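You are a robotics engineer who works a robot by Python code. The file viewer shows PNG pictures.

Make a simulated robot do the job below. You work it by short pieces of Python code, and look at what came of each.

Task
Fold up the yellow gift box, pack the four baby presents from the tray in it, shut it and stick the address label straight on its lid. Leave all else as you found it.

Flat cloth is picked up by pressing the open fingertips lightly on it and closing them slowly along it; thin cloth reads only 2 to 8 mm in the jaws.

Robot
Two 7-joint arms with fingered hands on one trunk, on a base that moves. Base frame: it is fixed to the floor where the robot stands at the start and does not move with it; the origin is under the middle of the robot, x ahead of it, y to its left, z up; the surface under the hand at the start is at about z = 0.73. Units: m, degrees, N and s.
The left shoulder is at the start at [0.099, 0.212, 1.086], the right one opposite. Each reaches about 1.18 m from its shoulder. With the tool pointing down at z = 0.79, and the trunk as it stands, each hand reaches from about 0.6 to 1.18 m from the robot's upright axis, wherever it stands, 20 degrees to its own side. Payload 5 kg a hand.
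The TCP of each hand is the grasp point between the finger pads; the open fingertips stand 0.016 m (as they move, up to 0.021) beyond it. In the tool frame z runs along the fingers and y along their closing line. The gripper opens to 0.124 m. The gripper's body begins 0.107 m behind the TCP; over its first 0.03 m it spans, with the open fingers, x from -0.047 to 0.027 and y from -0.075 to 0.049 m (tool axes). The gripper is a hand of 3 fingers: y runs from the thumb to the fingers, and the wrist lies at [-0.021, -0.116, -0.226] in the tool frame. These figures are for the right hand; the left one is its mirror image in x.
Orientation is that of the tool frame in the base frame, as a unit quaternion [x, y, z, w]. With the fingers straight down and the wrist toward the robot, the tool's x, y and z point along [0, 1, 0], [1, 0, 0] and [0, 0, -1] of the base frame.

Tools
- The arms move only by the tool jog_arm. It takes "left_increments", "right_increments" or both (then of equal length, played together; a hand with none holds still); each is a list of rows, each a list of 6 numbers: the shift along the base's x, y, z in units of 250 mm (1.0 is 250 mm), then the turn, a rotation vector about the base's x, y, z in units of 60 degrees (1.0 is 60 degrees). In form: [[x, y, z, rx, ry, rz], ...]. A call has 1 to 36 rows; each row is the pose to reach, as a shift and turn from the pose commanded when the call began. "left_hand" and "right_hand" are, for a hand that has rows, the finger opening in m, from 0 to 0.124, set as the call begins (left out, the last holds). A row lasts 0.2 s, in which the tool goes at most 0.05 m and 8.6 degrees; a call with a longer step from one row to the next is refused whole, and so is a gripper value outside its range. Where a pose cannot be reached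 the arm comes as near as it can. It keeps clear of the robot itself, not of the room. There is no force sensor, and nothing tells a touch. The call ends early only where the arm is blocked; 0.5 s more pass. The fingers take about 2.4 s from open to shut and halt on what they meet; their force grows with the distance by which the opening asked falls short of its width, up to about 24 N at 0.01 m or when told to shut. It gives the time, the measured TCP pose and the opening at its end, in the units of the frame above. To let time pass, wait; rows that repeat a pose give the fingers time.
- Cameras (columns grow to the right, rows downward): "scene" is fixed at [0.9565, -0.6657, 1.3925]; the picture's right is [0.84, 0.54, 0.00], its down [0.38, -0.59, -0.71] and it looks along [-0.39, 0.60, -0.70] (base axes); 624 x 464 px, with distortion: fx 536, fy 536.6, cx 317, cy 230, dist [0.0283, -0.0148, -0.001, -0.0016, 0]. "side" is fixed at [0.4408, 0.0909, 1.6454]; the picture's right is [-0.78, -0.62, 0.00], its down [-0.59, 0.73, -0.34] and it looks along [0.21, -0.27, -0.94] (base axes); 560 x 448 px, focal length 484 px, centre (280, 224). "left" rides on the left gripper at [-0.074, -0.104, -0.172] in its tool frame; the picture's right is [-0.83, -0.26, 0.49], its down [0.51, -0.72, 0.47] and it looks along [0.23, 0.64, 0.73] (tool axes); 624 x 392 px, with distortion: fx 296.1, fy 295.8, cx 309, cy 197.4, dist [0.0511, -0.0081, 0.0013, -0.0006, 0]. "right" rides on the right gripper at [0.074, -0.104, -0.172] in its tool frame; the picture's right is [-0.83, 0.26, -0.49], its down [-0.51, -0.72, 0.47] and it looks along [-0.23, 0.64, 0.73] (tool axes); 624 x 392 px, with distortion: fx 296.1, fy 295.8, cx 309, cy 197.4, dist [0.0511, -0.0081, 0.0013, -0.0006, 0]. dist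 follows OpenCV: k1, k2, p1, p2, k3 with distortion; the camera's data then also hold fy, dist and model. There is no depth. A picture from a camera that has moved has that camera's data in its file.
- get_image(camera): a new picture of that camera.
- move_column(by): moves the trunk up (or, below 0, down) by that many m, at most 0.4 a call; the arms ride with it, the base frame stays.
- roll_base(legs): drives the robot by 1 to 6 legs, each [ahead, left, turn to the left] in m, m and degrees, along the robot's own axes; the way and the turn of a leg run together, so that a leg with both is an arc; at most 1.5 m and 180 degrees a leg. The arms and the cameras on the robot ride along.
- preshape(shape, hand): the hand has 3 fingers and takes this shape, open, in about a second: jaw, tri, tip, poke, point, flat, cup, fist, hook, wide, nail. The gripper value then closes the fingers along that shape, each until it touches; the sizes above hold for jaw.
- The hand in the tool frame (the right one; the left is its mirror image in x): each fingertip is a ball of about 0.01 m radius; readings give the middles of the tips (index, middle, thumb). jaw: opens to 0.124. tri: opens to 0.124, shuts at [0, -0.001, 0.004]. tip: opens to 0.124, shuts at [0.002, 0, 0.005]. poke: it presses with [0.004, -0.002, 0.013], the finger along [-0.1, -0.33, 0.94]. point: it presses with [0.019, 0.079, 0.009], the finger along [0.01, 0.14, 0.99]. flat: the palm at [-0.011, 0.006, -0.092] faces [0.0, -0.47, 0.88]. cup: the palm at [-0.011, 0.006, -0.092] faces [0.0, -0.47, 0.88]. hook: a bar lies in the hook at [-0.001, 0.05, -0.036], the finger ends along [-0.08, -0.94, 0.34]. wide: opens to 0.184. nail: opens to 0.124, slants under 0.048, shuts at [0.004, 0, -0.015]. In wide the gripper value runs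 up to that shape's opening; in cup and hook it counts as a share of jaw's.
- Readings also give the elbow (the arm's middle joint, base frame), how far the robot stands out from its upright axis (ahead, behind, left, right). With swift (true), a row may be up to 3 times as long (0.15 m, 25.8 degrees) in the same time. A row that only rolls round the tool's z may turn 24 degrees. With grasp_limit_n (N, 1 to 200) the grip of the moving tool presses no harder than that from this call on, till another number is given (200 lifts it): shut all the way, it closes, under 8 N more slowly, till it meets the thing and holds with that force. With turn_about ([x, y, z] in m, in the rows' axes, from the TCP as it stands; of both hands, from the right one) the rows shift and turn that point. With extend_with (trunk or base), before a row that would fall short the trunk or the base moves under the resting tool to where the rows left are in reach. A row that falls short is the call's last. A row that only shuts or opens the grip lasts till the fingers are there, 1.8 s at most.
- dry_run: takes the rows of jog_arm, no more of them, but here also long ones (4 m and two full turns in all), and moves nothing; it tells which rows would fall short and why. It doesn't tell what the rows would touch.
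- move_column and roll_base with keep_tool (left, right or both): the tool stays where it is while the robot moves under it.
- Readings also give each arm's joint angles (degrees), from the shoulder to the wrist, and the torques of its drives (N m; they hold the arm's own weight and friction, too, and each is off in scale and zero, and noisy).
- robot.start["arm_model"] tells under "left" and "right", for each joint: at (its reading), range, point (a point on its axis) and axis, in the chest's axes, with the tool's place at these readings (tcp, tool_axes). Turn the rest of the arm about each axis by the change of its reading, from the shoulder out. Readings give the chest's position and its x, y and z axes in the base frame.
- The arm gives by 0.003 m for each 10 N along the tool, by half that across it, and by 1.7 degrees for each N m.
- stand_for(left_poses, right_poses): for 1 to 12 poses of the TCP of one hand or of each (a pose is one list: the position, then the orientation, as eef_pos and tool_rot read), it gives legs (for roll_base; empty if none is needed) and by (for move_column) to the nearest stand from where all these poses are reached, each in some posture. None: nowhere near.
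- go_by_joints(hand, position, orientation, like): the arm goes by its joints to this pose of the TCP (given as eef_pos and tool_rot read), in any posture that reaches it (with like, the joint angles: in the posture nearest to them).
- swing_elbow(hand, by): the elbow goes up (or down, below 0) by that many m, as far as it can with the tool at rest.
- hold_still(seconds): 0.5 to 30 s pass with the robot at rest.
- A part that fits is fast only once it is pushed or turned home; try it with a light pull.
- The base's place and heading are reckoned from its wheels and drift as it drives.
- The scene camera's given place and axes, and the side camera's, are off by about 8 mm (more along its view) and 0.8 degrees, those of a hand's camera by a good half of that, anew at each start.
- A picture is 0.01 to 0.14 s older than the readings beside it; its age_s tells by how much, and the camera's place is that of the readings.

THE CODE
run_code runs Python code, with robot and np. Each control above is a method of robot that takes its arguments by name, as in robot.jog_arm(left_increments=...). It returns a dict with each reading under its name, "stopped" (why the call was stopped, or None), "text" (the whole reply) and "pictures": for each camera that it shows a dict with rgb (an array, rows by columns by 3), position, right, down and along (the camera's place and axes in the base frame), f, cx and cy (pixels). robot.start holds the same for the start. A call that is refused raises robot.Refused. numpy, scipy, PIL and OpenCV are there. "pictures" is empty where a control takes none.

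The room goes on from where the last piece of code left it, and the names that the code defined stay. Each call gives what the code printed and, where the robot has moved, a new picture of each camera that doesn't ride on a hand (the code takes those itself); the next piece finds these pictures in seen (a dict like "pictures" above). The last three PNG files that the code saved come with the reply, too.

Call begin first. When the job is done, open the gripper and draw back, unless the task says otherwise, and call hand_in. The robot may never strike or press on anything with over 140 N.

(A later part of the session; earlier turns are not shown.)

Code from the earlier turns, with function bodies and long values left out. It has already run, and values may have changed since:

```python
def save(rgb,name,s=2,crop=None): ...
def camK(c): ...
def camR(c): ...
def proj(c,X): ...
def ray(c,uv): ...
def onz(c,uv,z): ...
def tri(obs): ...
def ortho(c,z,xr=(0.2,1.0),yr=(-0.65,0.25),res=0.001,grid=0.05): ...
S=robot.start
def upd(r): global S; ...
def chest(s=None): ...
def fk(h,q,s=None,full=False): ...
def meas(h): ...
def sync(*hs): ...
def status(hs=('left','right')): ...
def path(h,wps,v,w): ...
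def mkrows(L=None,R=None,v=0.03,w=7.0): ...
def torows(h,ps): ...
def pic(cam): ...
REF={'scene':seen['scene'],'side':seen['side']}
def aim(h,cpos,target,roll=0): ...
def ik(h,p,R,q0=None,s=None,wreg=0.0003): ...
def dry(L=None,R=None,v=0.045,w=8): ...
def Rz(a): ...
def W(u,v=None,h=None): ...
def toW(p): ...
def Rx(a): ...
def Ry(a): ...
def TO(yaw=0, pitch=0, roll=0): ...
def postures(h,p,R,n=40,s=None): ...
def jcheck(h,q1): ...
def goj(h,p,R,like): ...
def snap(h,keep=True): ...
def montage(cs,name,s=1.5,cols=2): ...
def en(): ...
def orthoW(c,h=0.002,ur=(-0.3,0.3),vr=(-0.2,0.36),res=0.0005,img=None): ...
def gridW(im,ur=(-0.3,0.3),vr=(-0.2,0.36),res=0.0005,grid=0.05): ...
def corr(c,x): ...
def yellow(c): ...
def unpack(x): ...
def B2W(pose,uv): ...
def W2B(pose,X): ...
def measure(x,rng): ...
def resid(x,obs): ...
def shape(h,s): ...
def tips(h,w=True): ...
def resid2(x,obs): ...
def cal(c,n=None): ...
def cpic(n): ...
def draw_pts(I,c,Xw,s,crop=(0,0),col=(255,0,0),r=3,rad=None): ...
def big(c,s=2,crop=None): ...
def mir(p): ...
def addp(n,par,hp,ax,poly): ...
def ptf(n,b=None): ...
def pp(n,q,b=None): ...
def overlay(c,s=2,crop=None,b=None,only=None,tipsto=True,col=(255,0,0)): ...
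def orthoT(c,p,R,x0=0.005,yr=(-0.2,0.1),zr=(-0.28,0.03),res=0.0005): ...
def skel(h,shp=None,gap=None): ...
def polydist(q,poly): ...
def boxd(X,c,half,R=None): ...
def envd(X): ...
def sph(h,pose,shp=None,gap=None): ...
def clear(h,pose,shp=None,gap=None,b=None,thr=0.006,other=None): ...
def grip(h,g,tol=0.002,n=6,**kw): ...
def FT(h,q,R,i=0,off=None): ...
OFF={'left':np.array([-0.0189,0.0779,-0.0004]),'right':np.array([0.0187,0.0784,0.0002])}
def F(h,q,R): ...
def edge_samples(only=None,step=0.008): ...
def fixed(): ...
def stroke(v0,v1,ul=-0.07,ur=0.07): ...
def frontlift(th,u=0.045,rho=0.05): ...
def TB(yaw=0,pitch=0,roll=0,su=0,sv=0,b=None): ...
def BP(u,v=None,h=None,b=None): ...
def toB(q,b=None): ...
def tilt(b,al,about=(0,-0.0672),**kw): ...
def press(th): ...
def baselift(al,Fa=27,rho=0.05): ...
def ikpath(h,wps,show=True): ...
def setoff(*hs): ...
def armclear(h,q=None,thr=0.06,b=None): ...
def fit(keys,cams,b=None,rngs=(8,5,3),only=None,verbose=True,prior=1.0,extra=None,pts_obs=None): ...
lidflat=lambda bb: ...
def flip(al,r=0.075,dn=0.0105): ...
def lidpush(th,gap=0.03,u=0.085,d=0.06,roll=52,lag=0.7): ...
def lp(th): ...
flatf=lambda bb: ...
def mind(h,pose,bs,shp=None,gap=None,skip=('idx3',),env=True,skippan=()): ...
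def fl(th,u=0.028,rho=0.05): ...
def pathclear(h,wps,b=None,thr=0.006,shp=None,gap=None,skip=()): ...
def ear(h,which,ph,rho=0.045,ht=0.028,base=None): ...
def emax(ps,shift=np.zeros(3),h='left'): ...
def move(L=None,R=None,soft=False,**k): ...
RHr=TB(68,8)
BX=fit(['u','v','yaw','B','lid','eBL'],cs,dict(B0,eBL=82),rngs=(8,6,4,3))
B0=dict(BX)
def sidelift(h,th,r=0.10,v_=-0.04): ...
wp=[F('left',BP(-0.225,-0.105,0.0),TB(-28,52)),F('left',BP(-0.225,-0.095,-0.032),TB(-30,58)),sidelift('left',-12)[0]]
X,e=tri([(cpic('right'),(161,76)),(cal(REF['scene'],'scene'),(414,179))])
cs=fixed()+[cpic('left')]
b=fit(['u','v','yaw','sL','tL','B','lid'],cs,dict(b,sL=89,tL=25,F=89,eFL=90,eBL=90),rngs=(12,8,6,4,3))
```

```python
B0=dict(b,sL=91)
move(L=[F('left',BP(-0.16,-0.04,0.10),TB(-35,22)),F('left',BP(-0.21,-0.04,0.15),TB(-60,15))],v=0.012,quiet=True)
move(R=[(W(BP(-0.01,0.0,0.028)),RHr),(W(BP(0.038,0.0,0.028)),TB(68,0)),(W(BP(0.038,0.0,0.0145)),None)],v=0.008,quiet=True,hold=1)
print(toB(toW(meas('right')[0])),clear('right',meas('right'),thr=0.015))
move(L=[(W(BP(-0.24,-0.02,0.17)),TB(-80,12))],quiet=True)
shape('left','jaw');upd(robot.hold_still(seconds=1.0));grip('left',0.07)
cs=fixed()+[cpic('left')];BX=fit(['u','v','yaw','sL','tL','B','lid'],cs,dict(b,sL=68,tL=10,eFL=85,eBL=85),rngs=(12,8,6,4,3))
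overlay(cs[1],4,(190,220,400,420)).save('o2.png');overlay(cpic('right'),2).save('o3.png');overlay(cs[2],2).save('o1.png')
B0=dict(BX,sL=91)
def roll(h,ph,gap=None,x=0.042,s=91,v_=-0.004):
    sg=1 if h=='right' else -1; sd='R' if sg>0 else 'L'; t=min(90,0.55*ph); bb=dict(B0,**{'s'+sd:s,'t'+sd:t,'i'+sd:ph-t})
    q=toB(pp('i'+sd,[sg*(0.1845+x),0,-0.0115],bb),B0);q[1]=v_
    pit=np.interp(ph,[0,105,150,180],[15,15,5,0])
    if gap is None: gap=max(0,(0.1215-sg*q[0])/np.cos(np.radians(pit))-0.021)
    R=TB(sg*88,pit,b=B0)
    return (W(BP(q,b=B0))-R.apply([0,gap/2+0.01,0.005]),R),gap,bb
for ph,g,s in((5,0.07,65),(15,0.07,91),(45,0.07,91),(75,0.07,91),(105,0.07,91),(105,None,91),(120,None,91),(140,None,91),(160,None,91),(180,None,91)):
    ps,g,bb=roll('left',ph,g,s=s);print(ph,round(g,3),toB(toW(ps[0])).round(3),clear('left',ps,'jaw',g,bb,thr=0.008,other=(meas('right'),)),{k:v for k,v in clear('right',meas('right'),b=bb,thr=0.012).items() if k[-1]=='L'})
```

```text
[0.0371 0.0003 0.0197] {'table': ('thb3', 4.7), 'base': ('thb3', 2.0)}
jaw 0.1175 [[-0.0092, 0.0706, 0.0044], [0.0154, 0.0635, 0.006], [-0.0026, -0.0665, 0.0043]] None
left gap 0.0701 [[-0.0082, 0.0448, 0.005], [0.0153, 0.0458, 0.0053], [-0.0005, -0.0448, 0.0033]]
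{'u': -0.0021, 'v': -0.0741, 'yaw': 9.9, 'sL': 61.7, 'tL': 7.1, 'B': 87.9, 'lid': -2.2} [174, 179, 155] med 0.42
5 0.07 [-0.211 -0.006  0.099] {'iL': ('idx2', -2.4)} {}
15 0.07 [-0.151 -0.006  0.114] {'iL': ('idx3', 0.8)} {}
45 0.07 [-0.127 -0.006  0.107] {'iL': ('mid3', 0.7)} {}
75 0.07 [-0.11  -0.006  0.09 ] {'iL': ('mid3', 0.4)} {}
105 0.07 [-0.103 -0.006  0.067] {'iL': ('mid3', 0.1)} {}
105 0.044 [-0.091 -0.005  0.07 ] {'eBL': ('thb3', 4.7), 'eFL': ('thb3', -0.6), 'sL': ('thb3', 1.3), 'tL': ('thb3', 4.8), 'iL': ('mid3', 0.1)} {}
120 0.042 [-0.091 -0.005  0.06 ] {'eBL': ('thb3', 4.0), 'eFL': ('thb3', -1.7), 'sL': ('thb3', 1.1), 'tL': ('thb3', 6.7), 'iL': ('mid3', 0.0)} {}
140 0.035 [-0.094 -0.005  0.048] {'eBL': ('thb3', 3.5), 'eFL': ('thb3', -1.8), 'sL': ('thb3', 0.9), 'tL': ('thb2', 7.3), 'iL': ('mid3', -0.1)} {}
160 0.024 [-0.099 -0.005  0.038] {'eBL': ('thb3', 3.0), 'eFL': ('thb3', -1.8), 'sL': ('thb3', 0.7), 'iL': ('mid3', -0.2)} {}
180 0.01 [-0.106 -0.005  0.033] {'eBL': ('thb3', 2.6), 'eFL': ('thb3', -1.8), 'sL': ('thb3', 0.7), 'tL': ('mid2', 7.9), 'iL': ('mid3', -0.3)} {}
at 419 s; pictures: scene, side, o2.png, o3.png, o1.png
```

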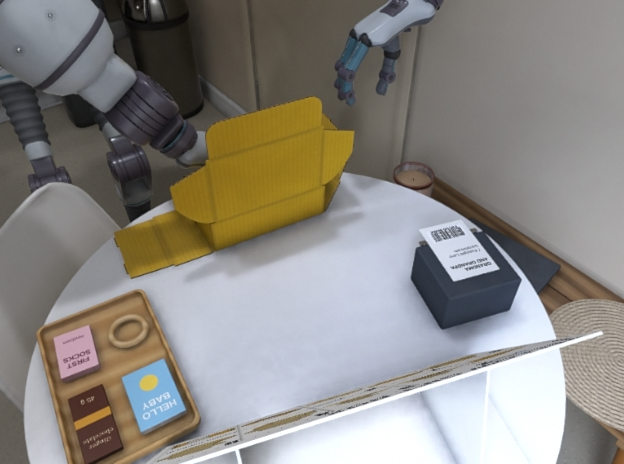

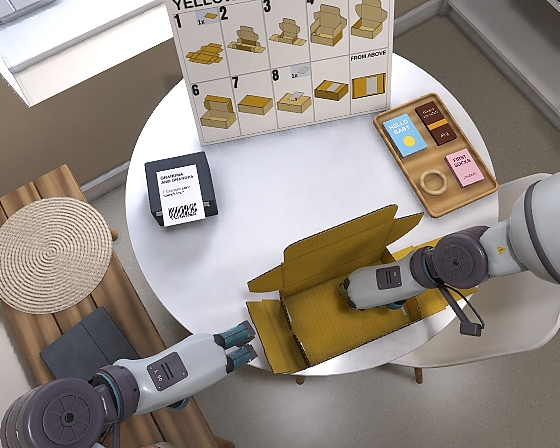

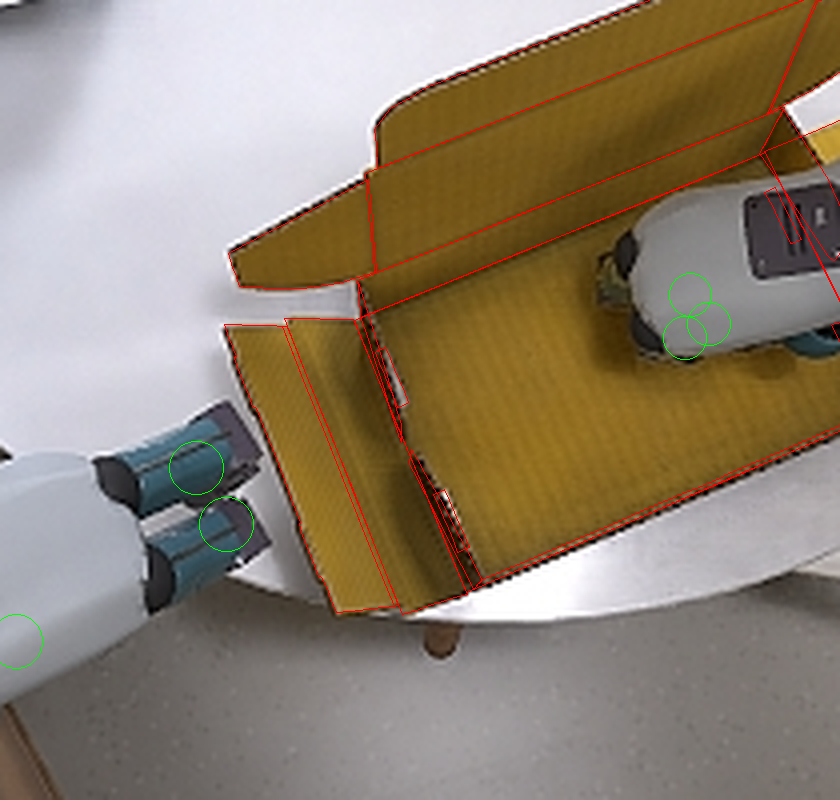

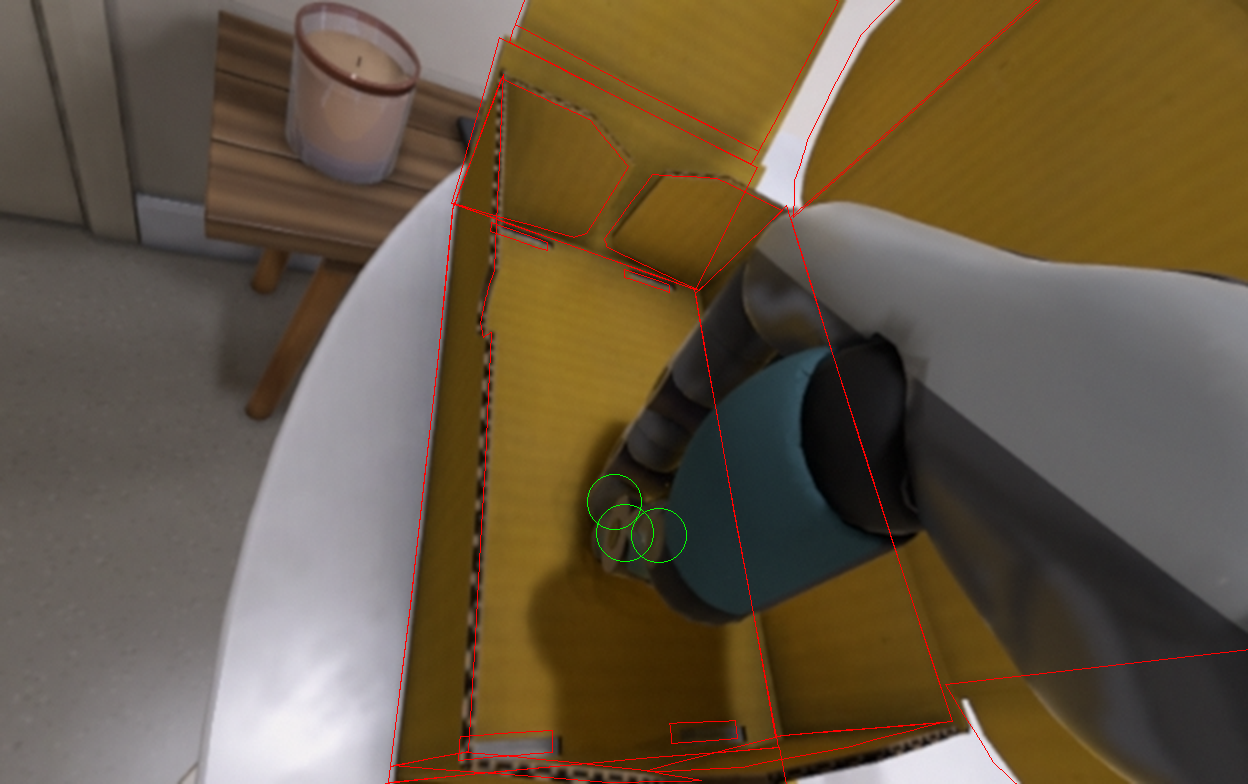

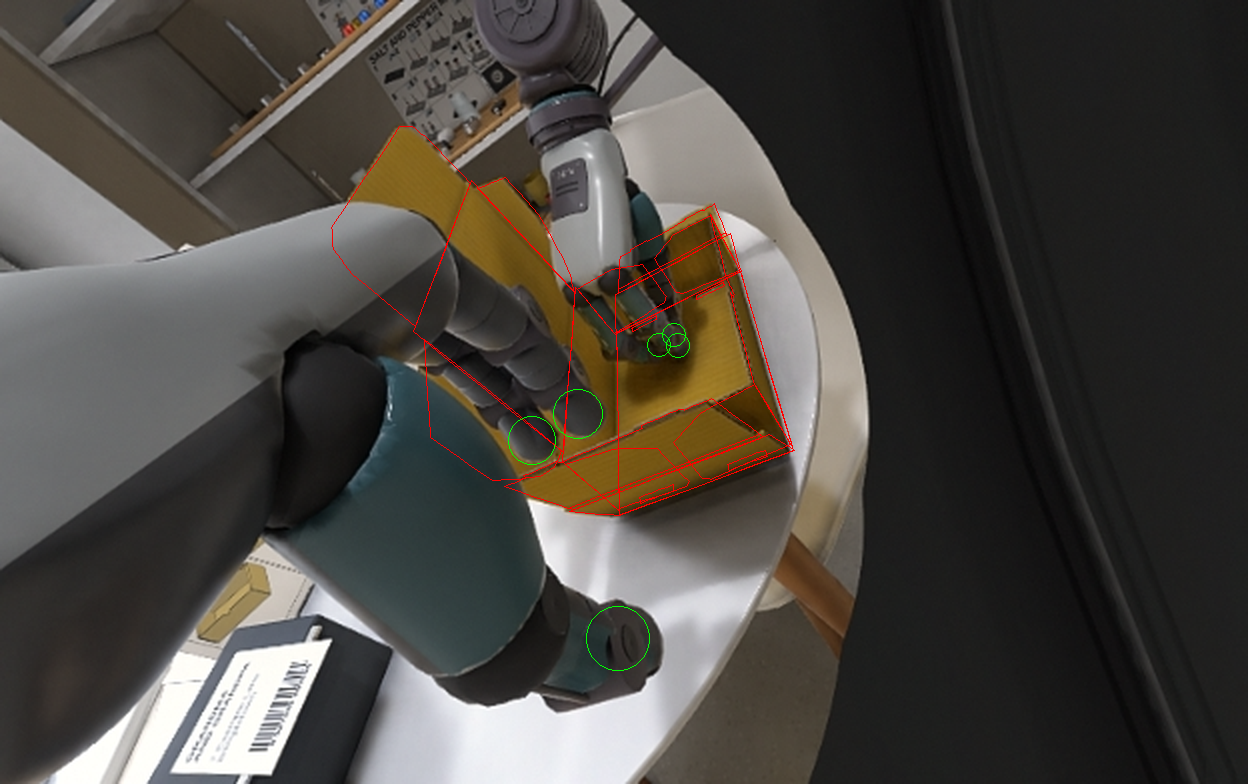

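```python
print(S['left_joint angles'])
wp=[roll('left',7,0.07,s=50)[0]]+[roll('left',7,0.07,s=s_)[0] for s_ in(62,72,82,91)]+[roll('left',p_,0.07)[0] for p_ in(20,35,50,65,80,92,102)]
ikpath('left',wp[::3])
move(L=wp[:1],v=0.02,quiet=True)
move(L=wp[1:],v=0.007,w=4,hold=1)
b=roll('left',102)[2]
overlay(cpic('side'),4,(190,220,400,420),b).save('o2.png');overlay(cpic('right'),2,b=b).save('o3.png');overlay(cpic('left'),2,b=b).save('o1.png')
```

```text
[62.9, 53.6, -17.3, 76.8, 103.9, -93.6, -74.8]
   [ 65.  47. -21.  64. 102. -98. -90.] 0.0 0.0 [-0.24 -0.55  0.26] {}
   [ 64.  47. -21.  73. 103. -95. -82.] 0.0 0.0 [-0.24 -0.55  0.25] {}
   [ 62.  46. -21.  78. 102. -92. -78.] 0.0 0.0 [-0.23 -0.55  0.24] {}
   [ 61.  44. -22.  79. 100. -90. -78.] 0.0 0.0 [-0.22 -0.55  0.22] {}
left p [ 0.4921 -0.0118  0.8009] err mm [ 0.5 -0.7  1.9] rot err [-0.3  0.1 -0.1] gap 0.0703 jaw q [60.8, 43.5, -23.4, 77.5, 100.6, -88.7, -79.2] elb [0.2082, 0.356, 0.9501]
at 426 s; pictures: scene, side, o2.png, o3.png, o1.png
```

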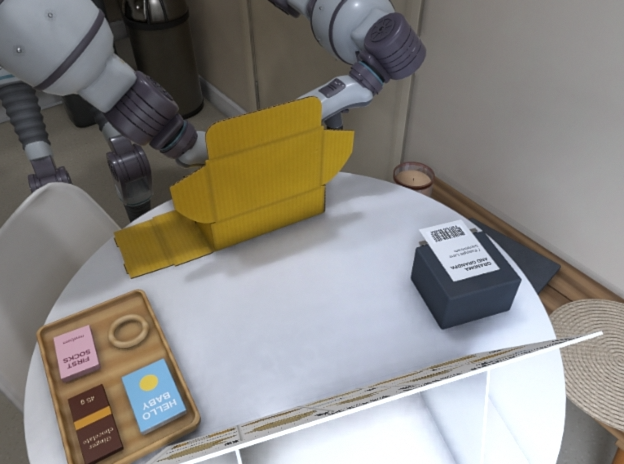

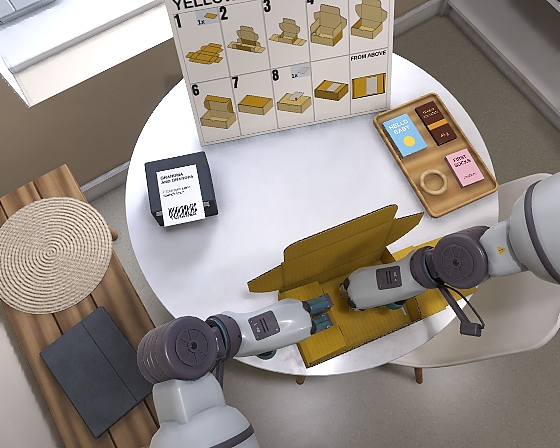

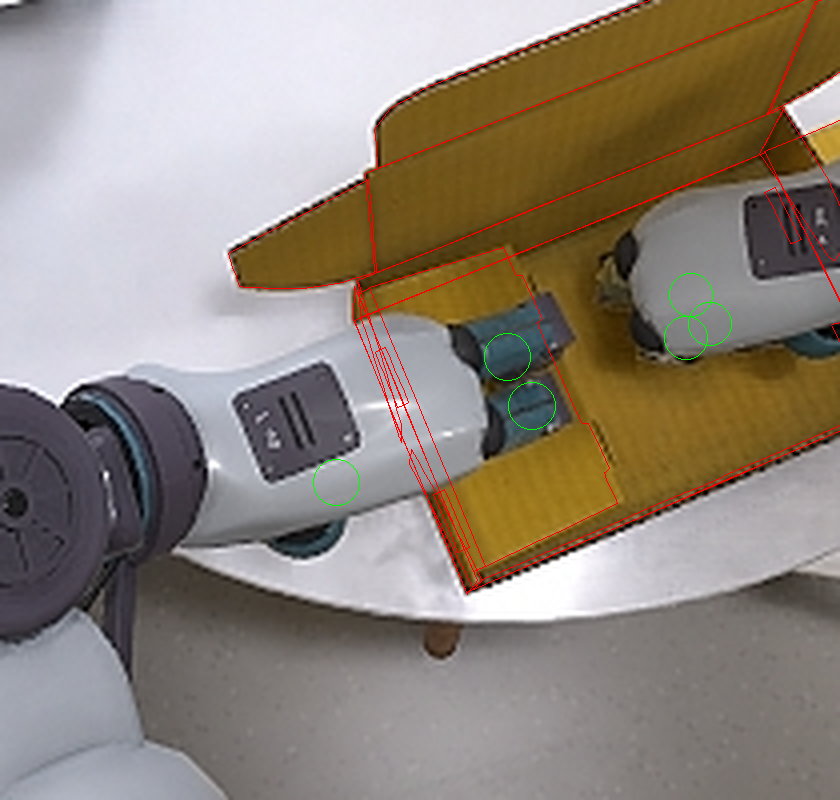

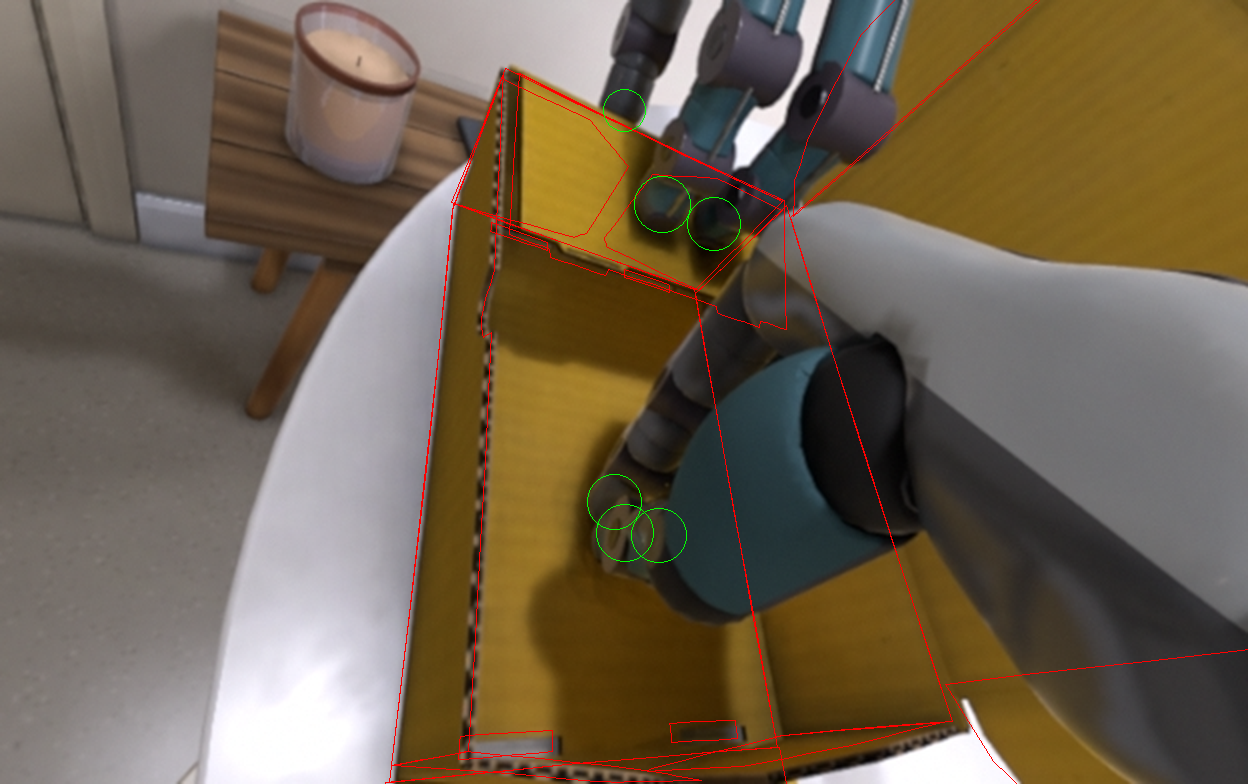

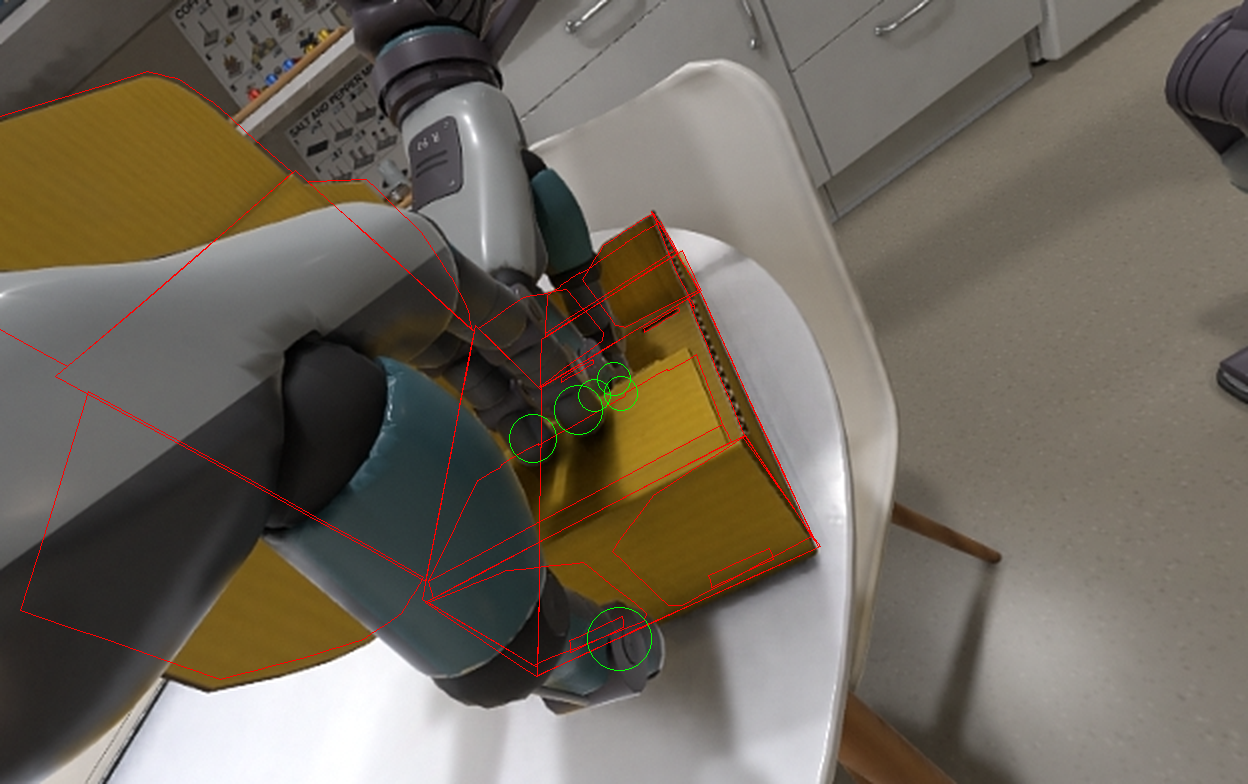

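```python
def rollstep(h,ph,extra=0.0,**k):
    ps,g,bb=roll(h,ph,**k)
    a={'L' if h=='left' else 'R':[ps],'lg' if h=='left' else 'rg':float(max(0,g-extra))}
    move(**a,v=0.0045,w=3,hold=1,quiet=True);print(ph,round(g,4),S[h+'_finger_gap'],toB(tips(h)).round(4).tolist())
    return bb
for ph in(106,120,135,150,160): b=rollstep('left',ph)
overlay(cpic('side'),4,(190,220,400,420),b).save('o2.png');big(cpic('right'),3,(150,0,500,250)).save('o3.png');big(cpic('left'),2).save('o1.png')
```

```text
106 0.044 0.0368 [[-0.0719, -0.0125, 0.0722], [-0.0685, 0.01, 0.0735], [-0.117, -0.0082, 0.0617]]
120 0.0419 0.0419 [[-0.063, -0.0117, 0.0629], [-0.0607, 0.0119, 0.0636], [-0.1172, -0.006, 0.0536]]
135 0.0371 0.0329 [[-0.0667, -0.0121, 0.0512], [-0.0649, 0.012, 0.0518], [-0.1164, -0.0042, 0.0457]]
150 0.0298 0.0301 [[-0.072, -0.0106, 0.0419], [-0.0706, 0.0122, 0.0426], [-0.1167, -0.0041, 0.0395]]
160 0.0238 0.0238 [[-0.0778, -0.0128, 0.0398], [-0.0759, 0.0107, 0.0389], [-0.1142, -0.0055, 0.039]]
at 432 s; pictures: scene, side, o2.png, o3.png, o1.png
```

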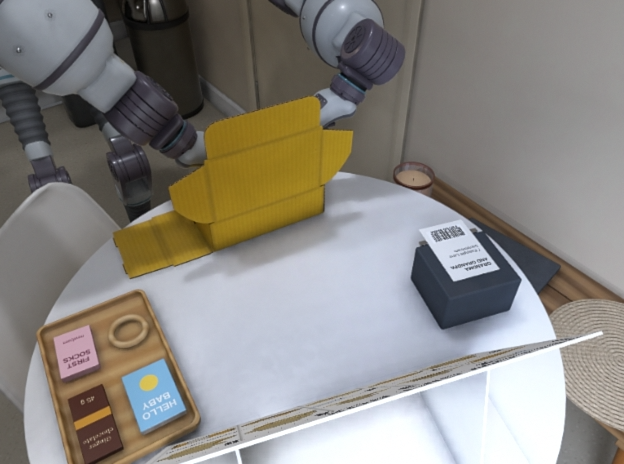

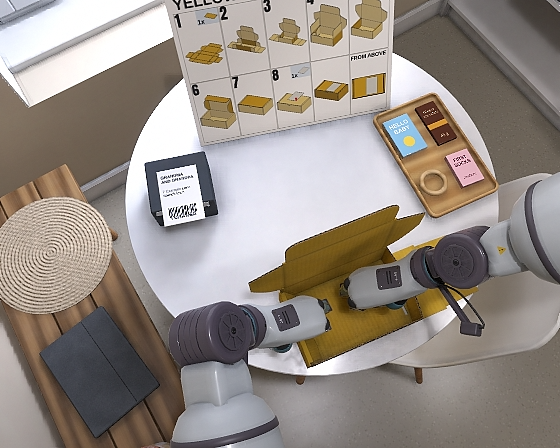

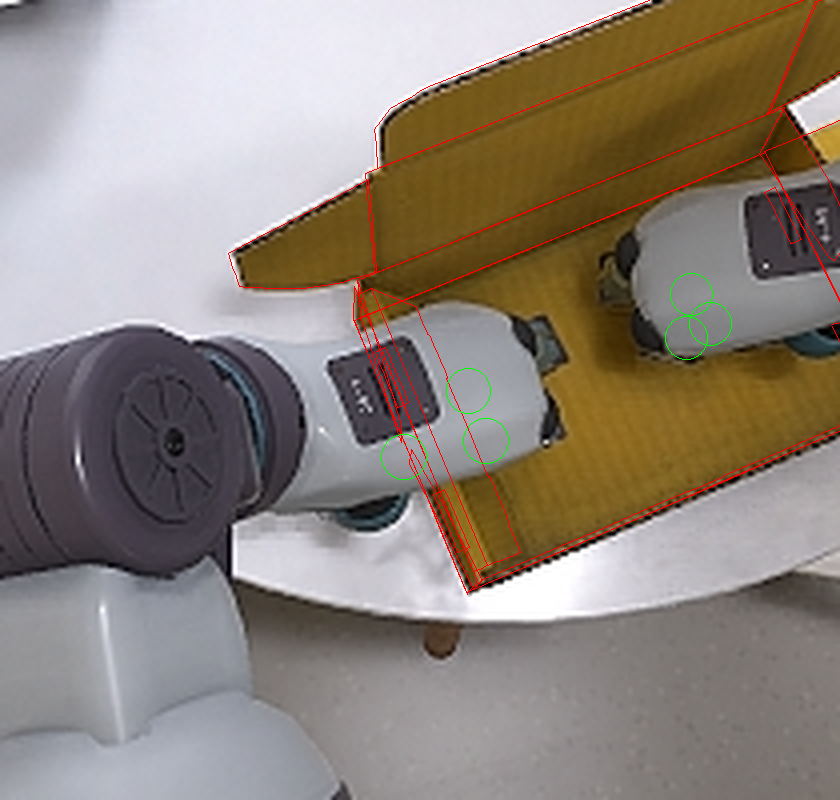

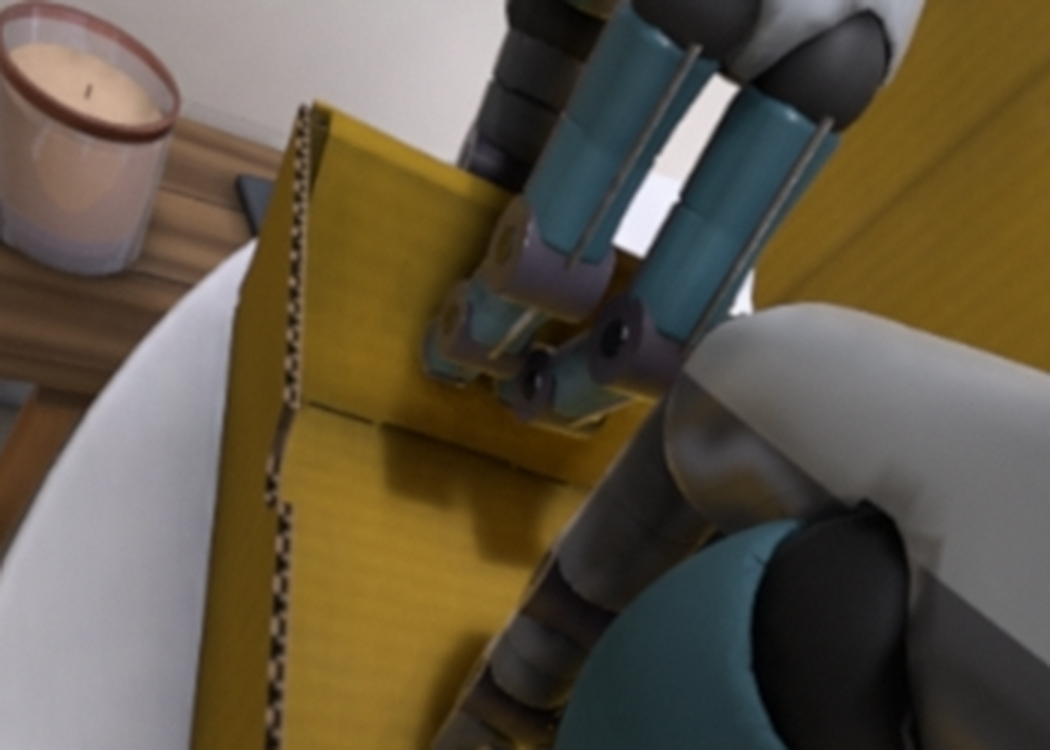

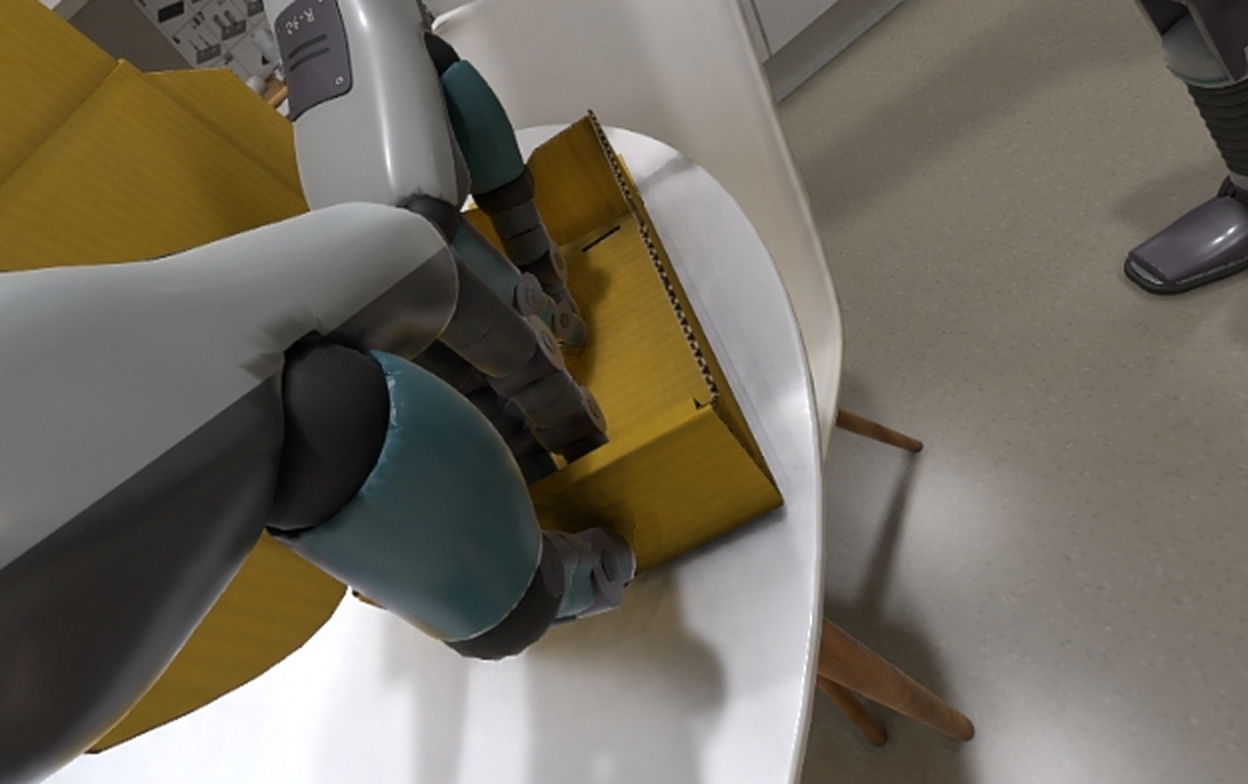

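```python
RP=TB(-90,0,b=B0)
move(L=[(W(BP(-0.1025,-0.004,0.033,B0)),RP)],lg=0.016,v=0.003,hold=2,quiet=True);print(S['left_finger_gap'],toB(tips('left')).round(4).tolist())
move(L=[(W(BP(-0.106,-0.004,0.029,B0)),RP)],lg=0.0,v=0.002,hold=4,quiet=True);print(S['left_finger_gap'],toB(tips('left')).round(4).tolist())
upd(robot.hold_still(seconds=5.0));print(S['left_finger_gap'],toB(tips('left')).round(4).tolist())
b=dict(B0,sL=90,tL=90,iL=90,eFL=90,eBL=90)
c=cpic('right');big(c,4,(180,0,440,200)).save('o3.png');overlay(c,4,(180,0,440,200),b).save('o2.png');big(cpic('left'),2).save('o1.png')
```

```text
0.0203 [[-0.0798, -0.012, 0.0355], [-0.0782, 0.0136, 0.0368], [-0.1149, -0.0036, 0.0366]]
0.0203 [[-0.0823, -0.012, 0.0351], [-0.0812, 0.0118, 0.0351], [-0.1164, -0.0043, 0.0372]]
0.0203 [[-0.0823, -0.012, 0.0351], [-0.0812, 0.0118, 0.0351], [-0.1164, -0.0043, 0.0372]]
at 441 s; pictures: scene, side, o3.png, o2.png, o1.png
```

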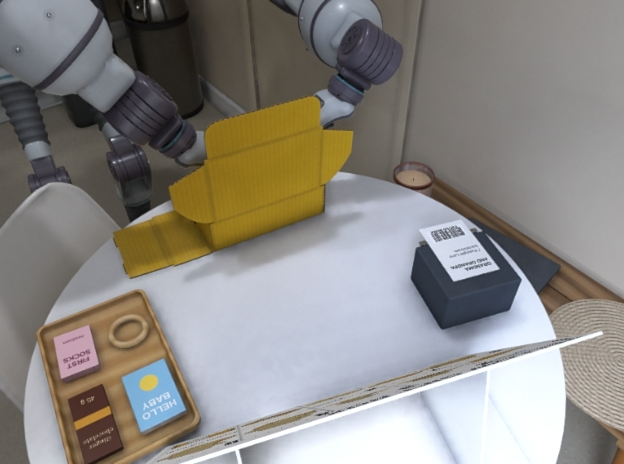

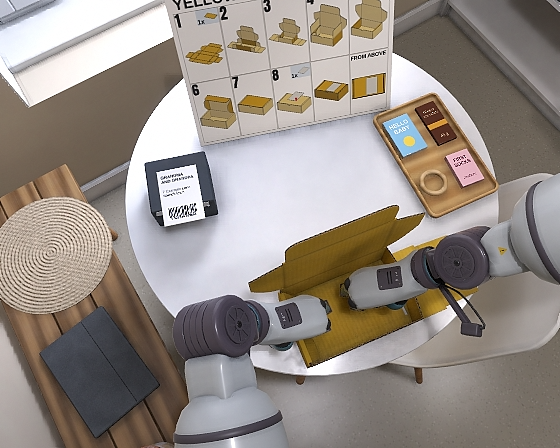

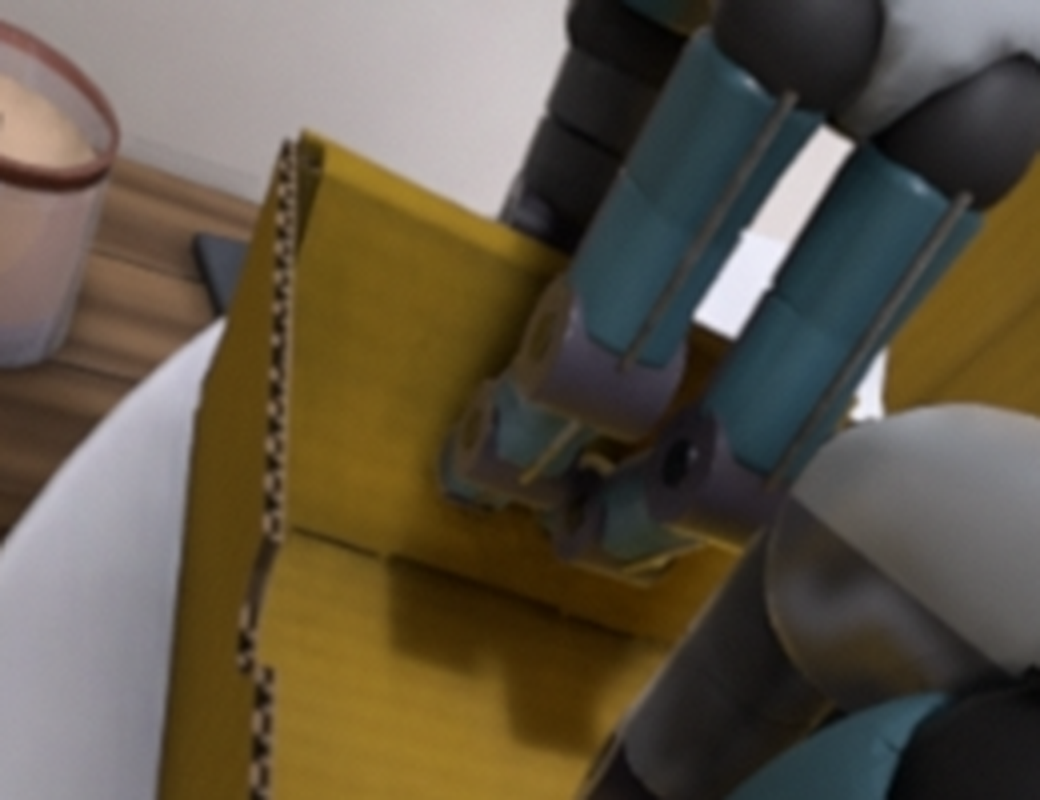

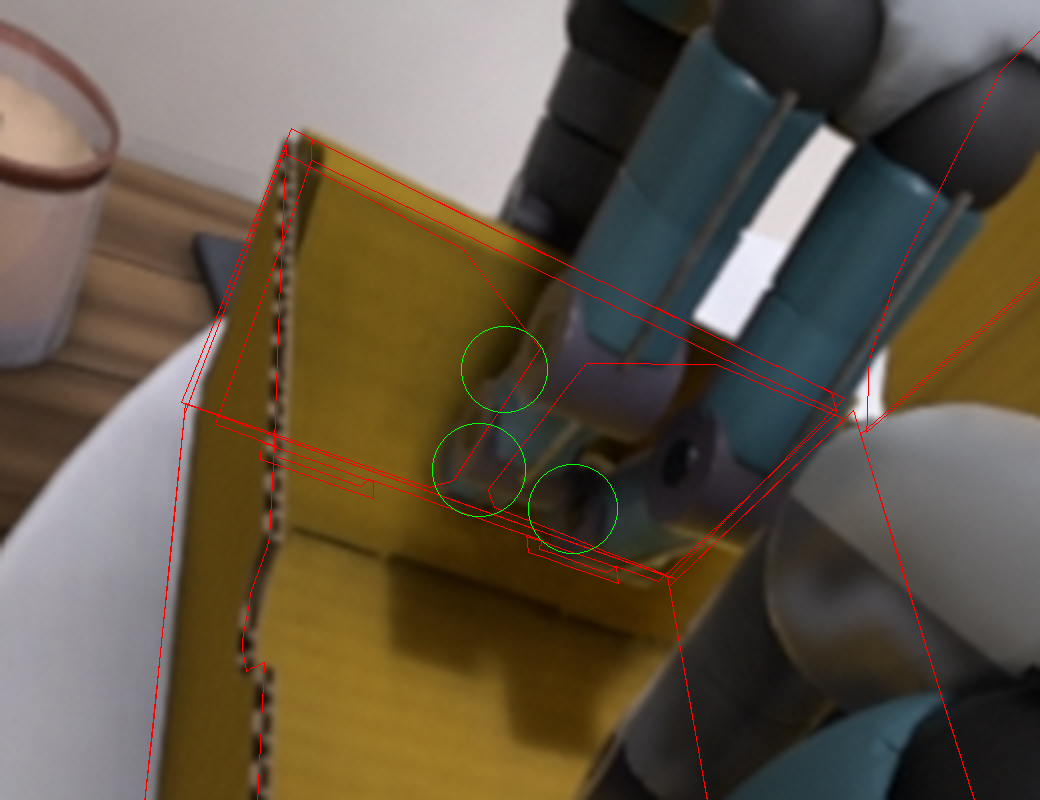

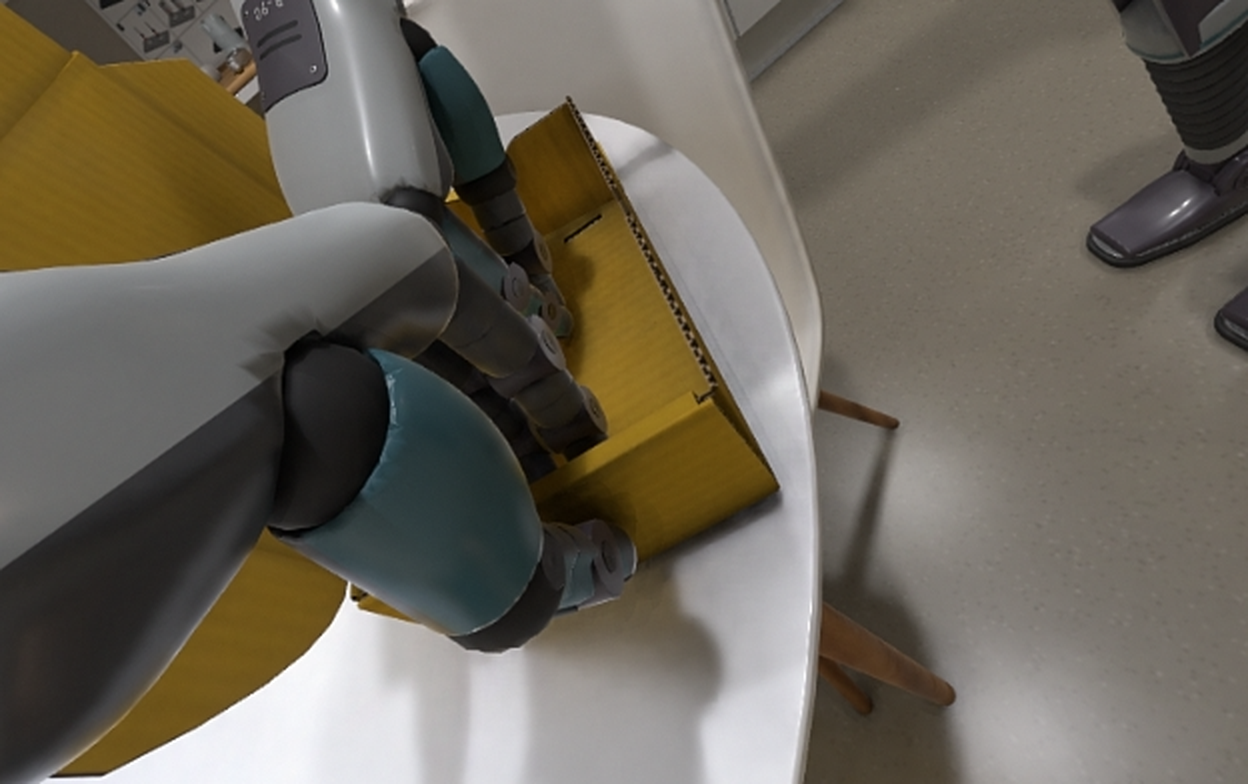

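```python
status(['left']);print(S['left_fingertips'],toB(toW(meas('left')[0])),S['left_joint torques'])
for hh,pt in((0.035,0),(0.038,3),(0.040,7)):
    move(L=[(W(BP(-0.104,-0.004,hh,B0)),TB(-90,pt,b=B0))],v=0.002,w=2,hold=2,quiet=True);print(hh,pt,S['left_finger_gap'],toB(toW(meas('left')[0])),toB(tips('left')).round(4).tolist(),S['left_fingertips'])
    if S['left_finger_gap']<0.012: break
c=cpic('right');big(c,4,(180,0,440,200)).save('o3.png');big(cpic('left'),2).save('o1.png')
```

```text
left p [ 0.4919 -0.0151  0.769 ] err mm [-2.3 -5.5 10. ] rot err [-1.1  0.4 -0.1] gap 0.0203 jaw q [63.4, 43.5, -30.2, 80.8, 88.6, -88.0, -75.7] elb [0.2173, 0.3463, 0.9597]
[[-0.0086, 0.0177, 0.0042], [0.0152, 0.0188, 0.0043], [-0.0009, -0.0163, 0.0015]] [-0.1001 -0.0034  0.039 ] [22.98, 19.66, 11.2, 1.19, -3.41, 0.24, -0.52]
0.035 0 0.02 [-0.1006 -0.0033  0.0394] [[-0.0829, -0.012, 0.0355], [-0.0817, 0.0118, 0.0354], [-0.1169, -0.0042, 0.0377]] [[-0.0086, 0.0177, 0.0042], [0.0152, 0.0188, 0.0043], [-0.0009, -0.0163, 0.0015]]
0.038 3 0.0198 [-0.1015 -0.0027  0.0403] [[-0.0819, -0.0113, 0.0372], [-0.0825, 0.0124, 0.0371], [-0.1177, -0.0035, 0.0379]] [[-0.0085, 0.0195, 0.0042], [0.0152, 0.0188, 0.0043], [-0.0009, -0.0163, 0.0015]]
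0.04 7 0.0193 [-0.1023 -0.003   0.041 ] [[-0.0824, -0.0114, 0.0392], [-0.0814, 0.0125, 0.0396], [-0.1168, -0.0047, 0.0371]] [[-0.0085, 0.0195, 0.0042], [0.0154, 0.0206, 0.0038], [-0.0016, -0.0149, 0.0021]]
at 444 s; pictures: scene, side, o3.png, o1.png
```

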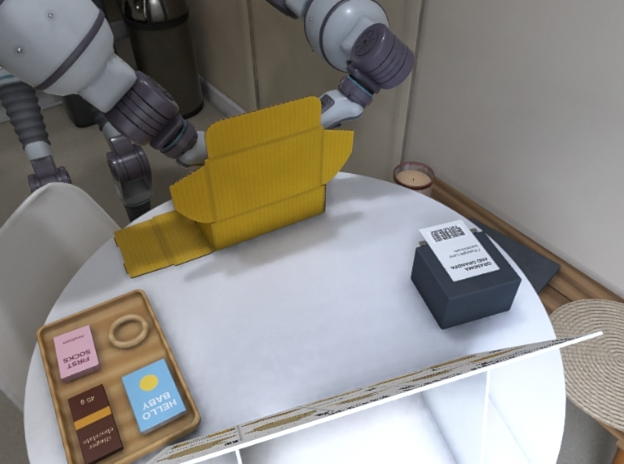

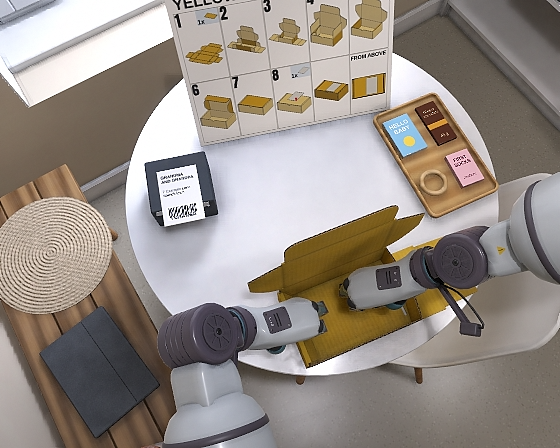

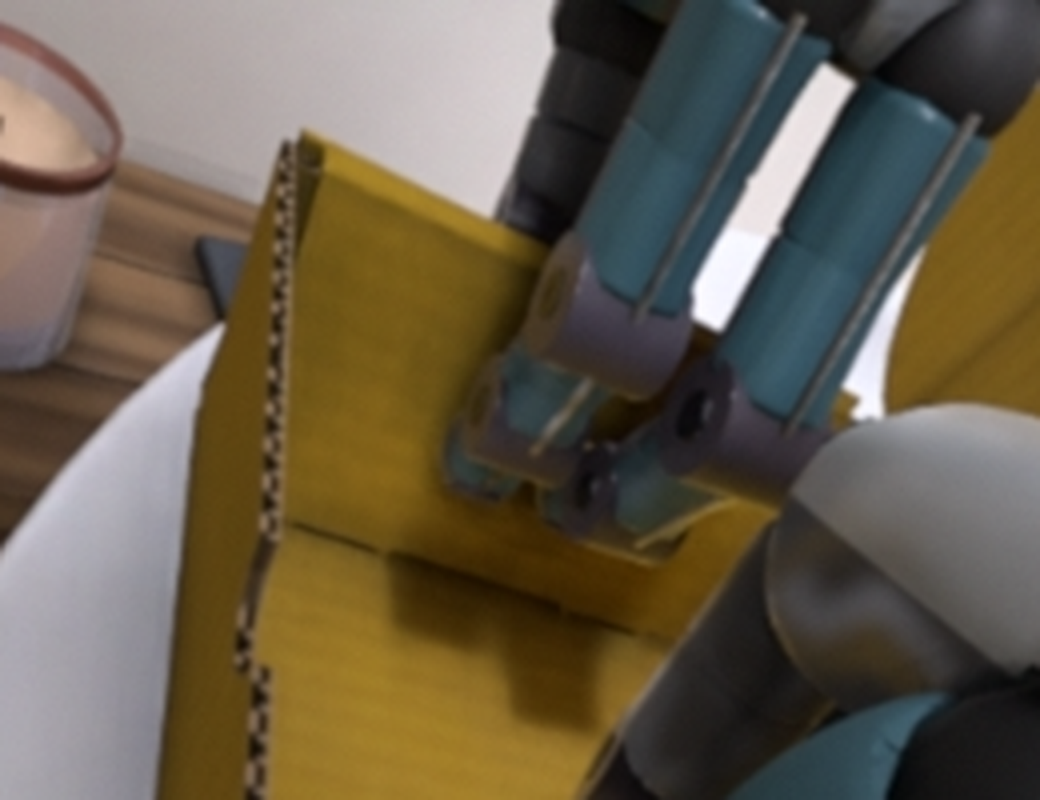

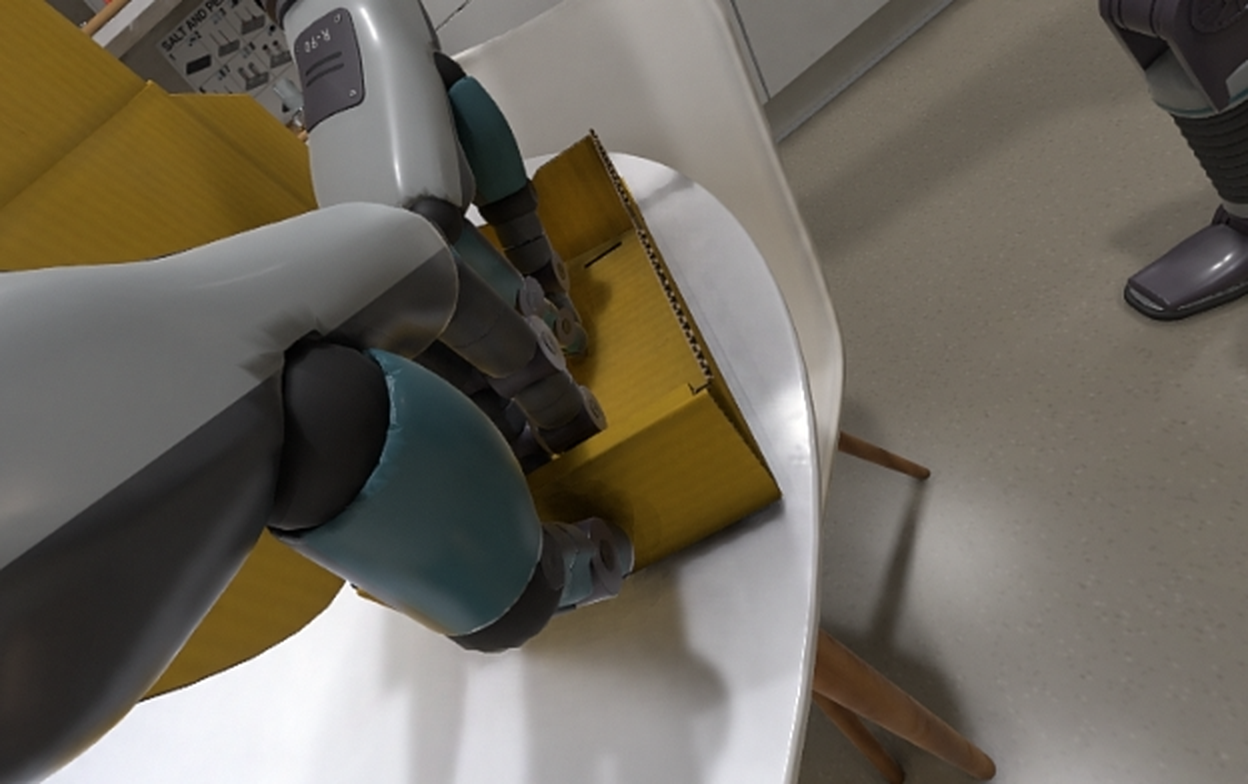

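```python
move(L=[(W(BP(-0.095,-0.004,0.040,B0)),TB(-90,2,b=B0))],lg=0.036,v=0.003,hold=3,quiet=True);print(S['left_finger_gap'],toB(tips('left')).round(4).tolist())
move(L=[(W(BP(-0.094,-0.004,0.022,B0)),TB(-90,2,b=B0))],v=0.003,hold=2,quiet=True);print(S['left_finger_gap'],toB(tips('left')).round(4).tolist(),toB(toW(meas('left')[0])))
big(cpic('right'),4,(180,0,440,200)).save('o2.png')
move(L=[(W(BP(-0.100,-0.004,0.023,B0)),TB(-90,2,b=B0))],lg=0.0,v=0.003,hold=6,quiet=True);print(S['left_finger_gap'],toB(tips('left')).round(4).tolist(),toB(toW(meas('left')[0])))
c=cpic('right');big(c,4,(180,0,440,200)).save('o3.png');big(cpic('left'),2).save('o1.png')
```

```text
0.0403 [[-0.0652, -0.0117, 0.0385], [-0.0648, 0.0126, 0.0392], [-0.1237, -0.0034, 0.0375]]
0.0364 [[-0.0653, -0.0126, 0.0202], [-0.0643, 0.0113, 0.0198], [-0.1212, -0.0028, 0.0168]] [-0.0924 -0.0035  0.023 ]
0.0186 [[-0.0835, -0.0127, 0.0182], [-0.0819, 0.0121, 0.0197], [-0.1157, -0.004, 0.0176]] [-0.1013 -0.0042  0.0215]
at 450 s; pictures: scene, side, o2.png, o3.png, o1.png
```

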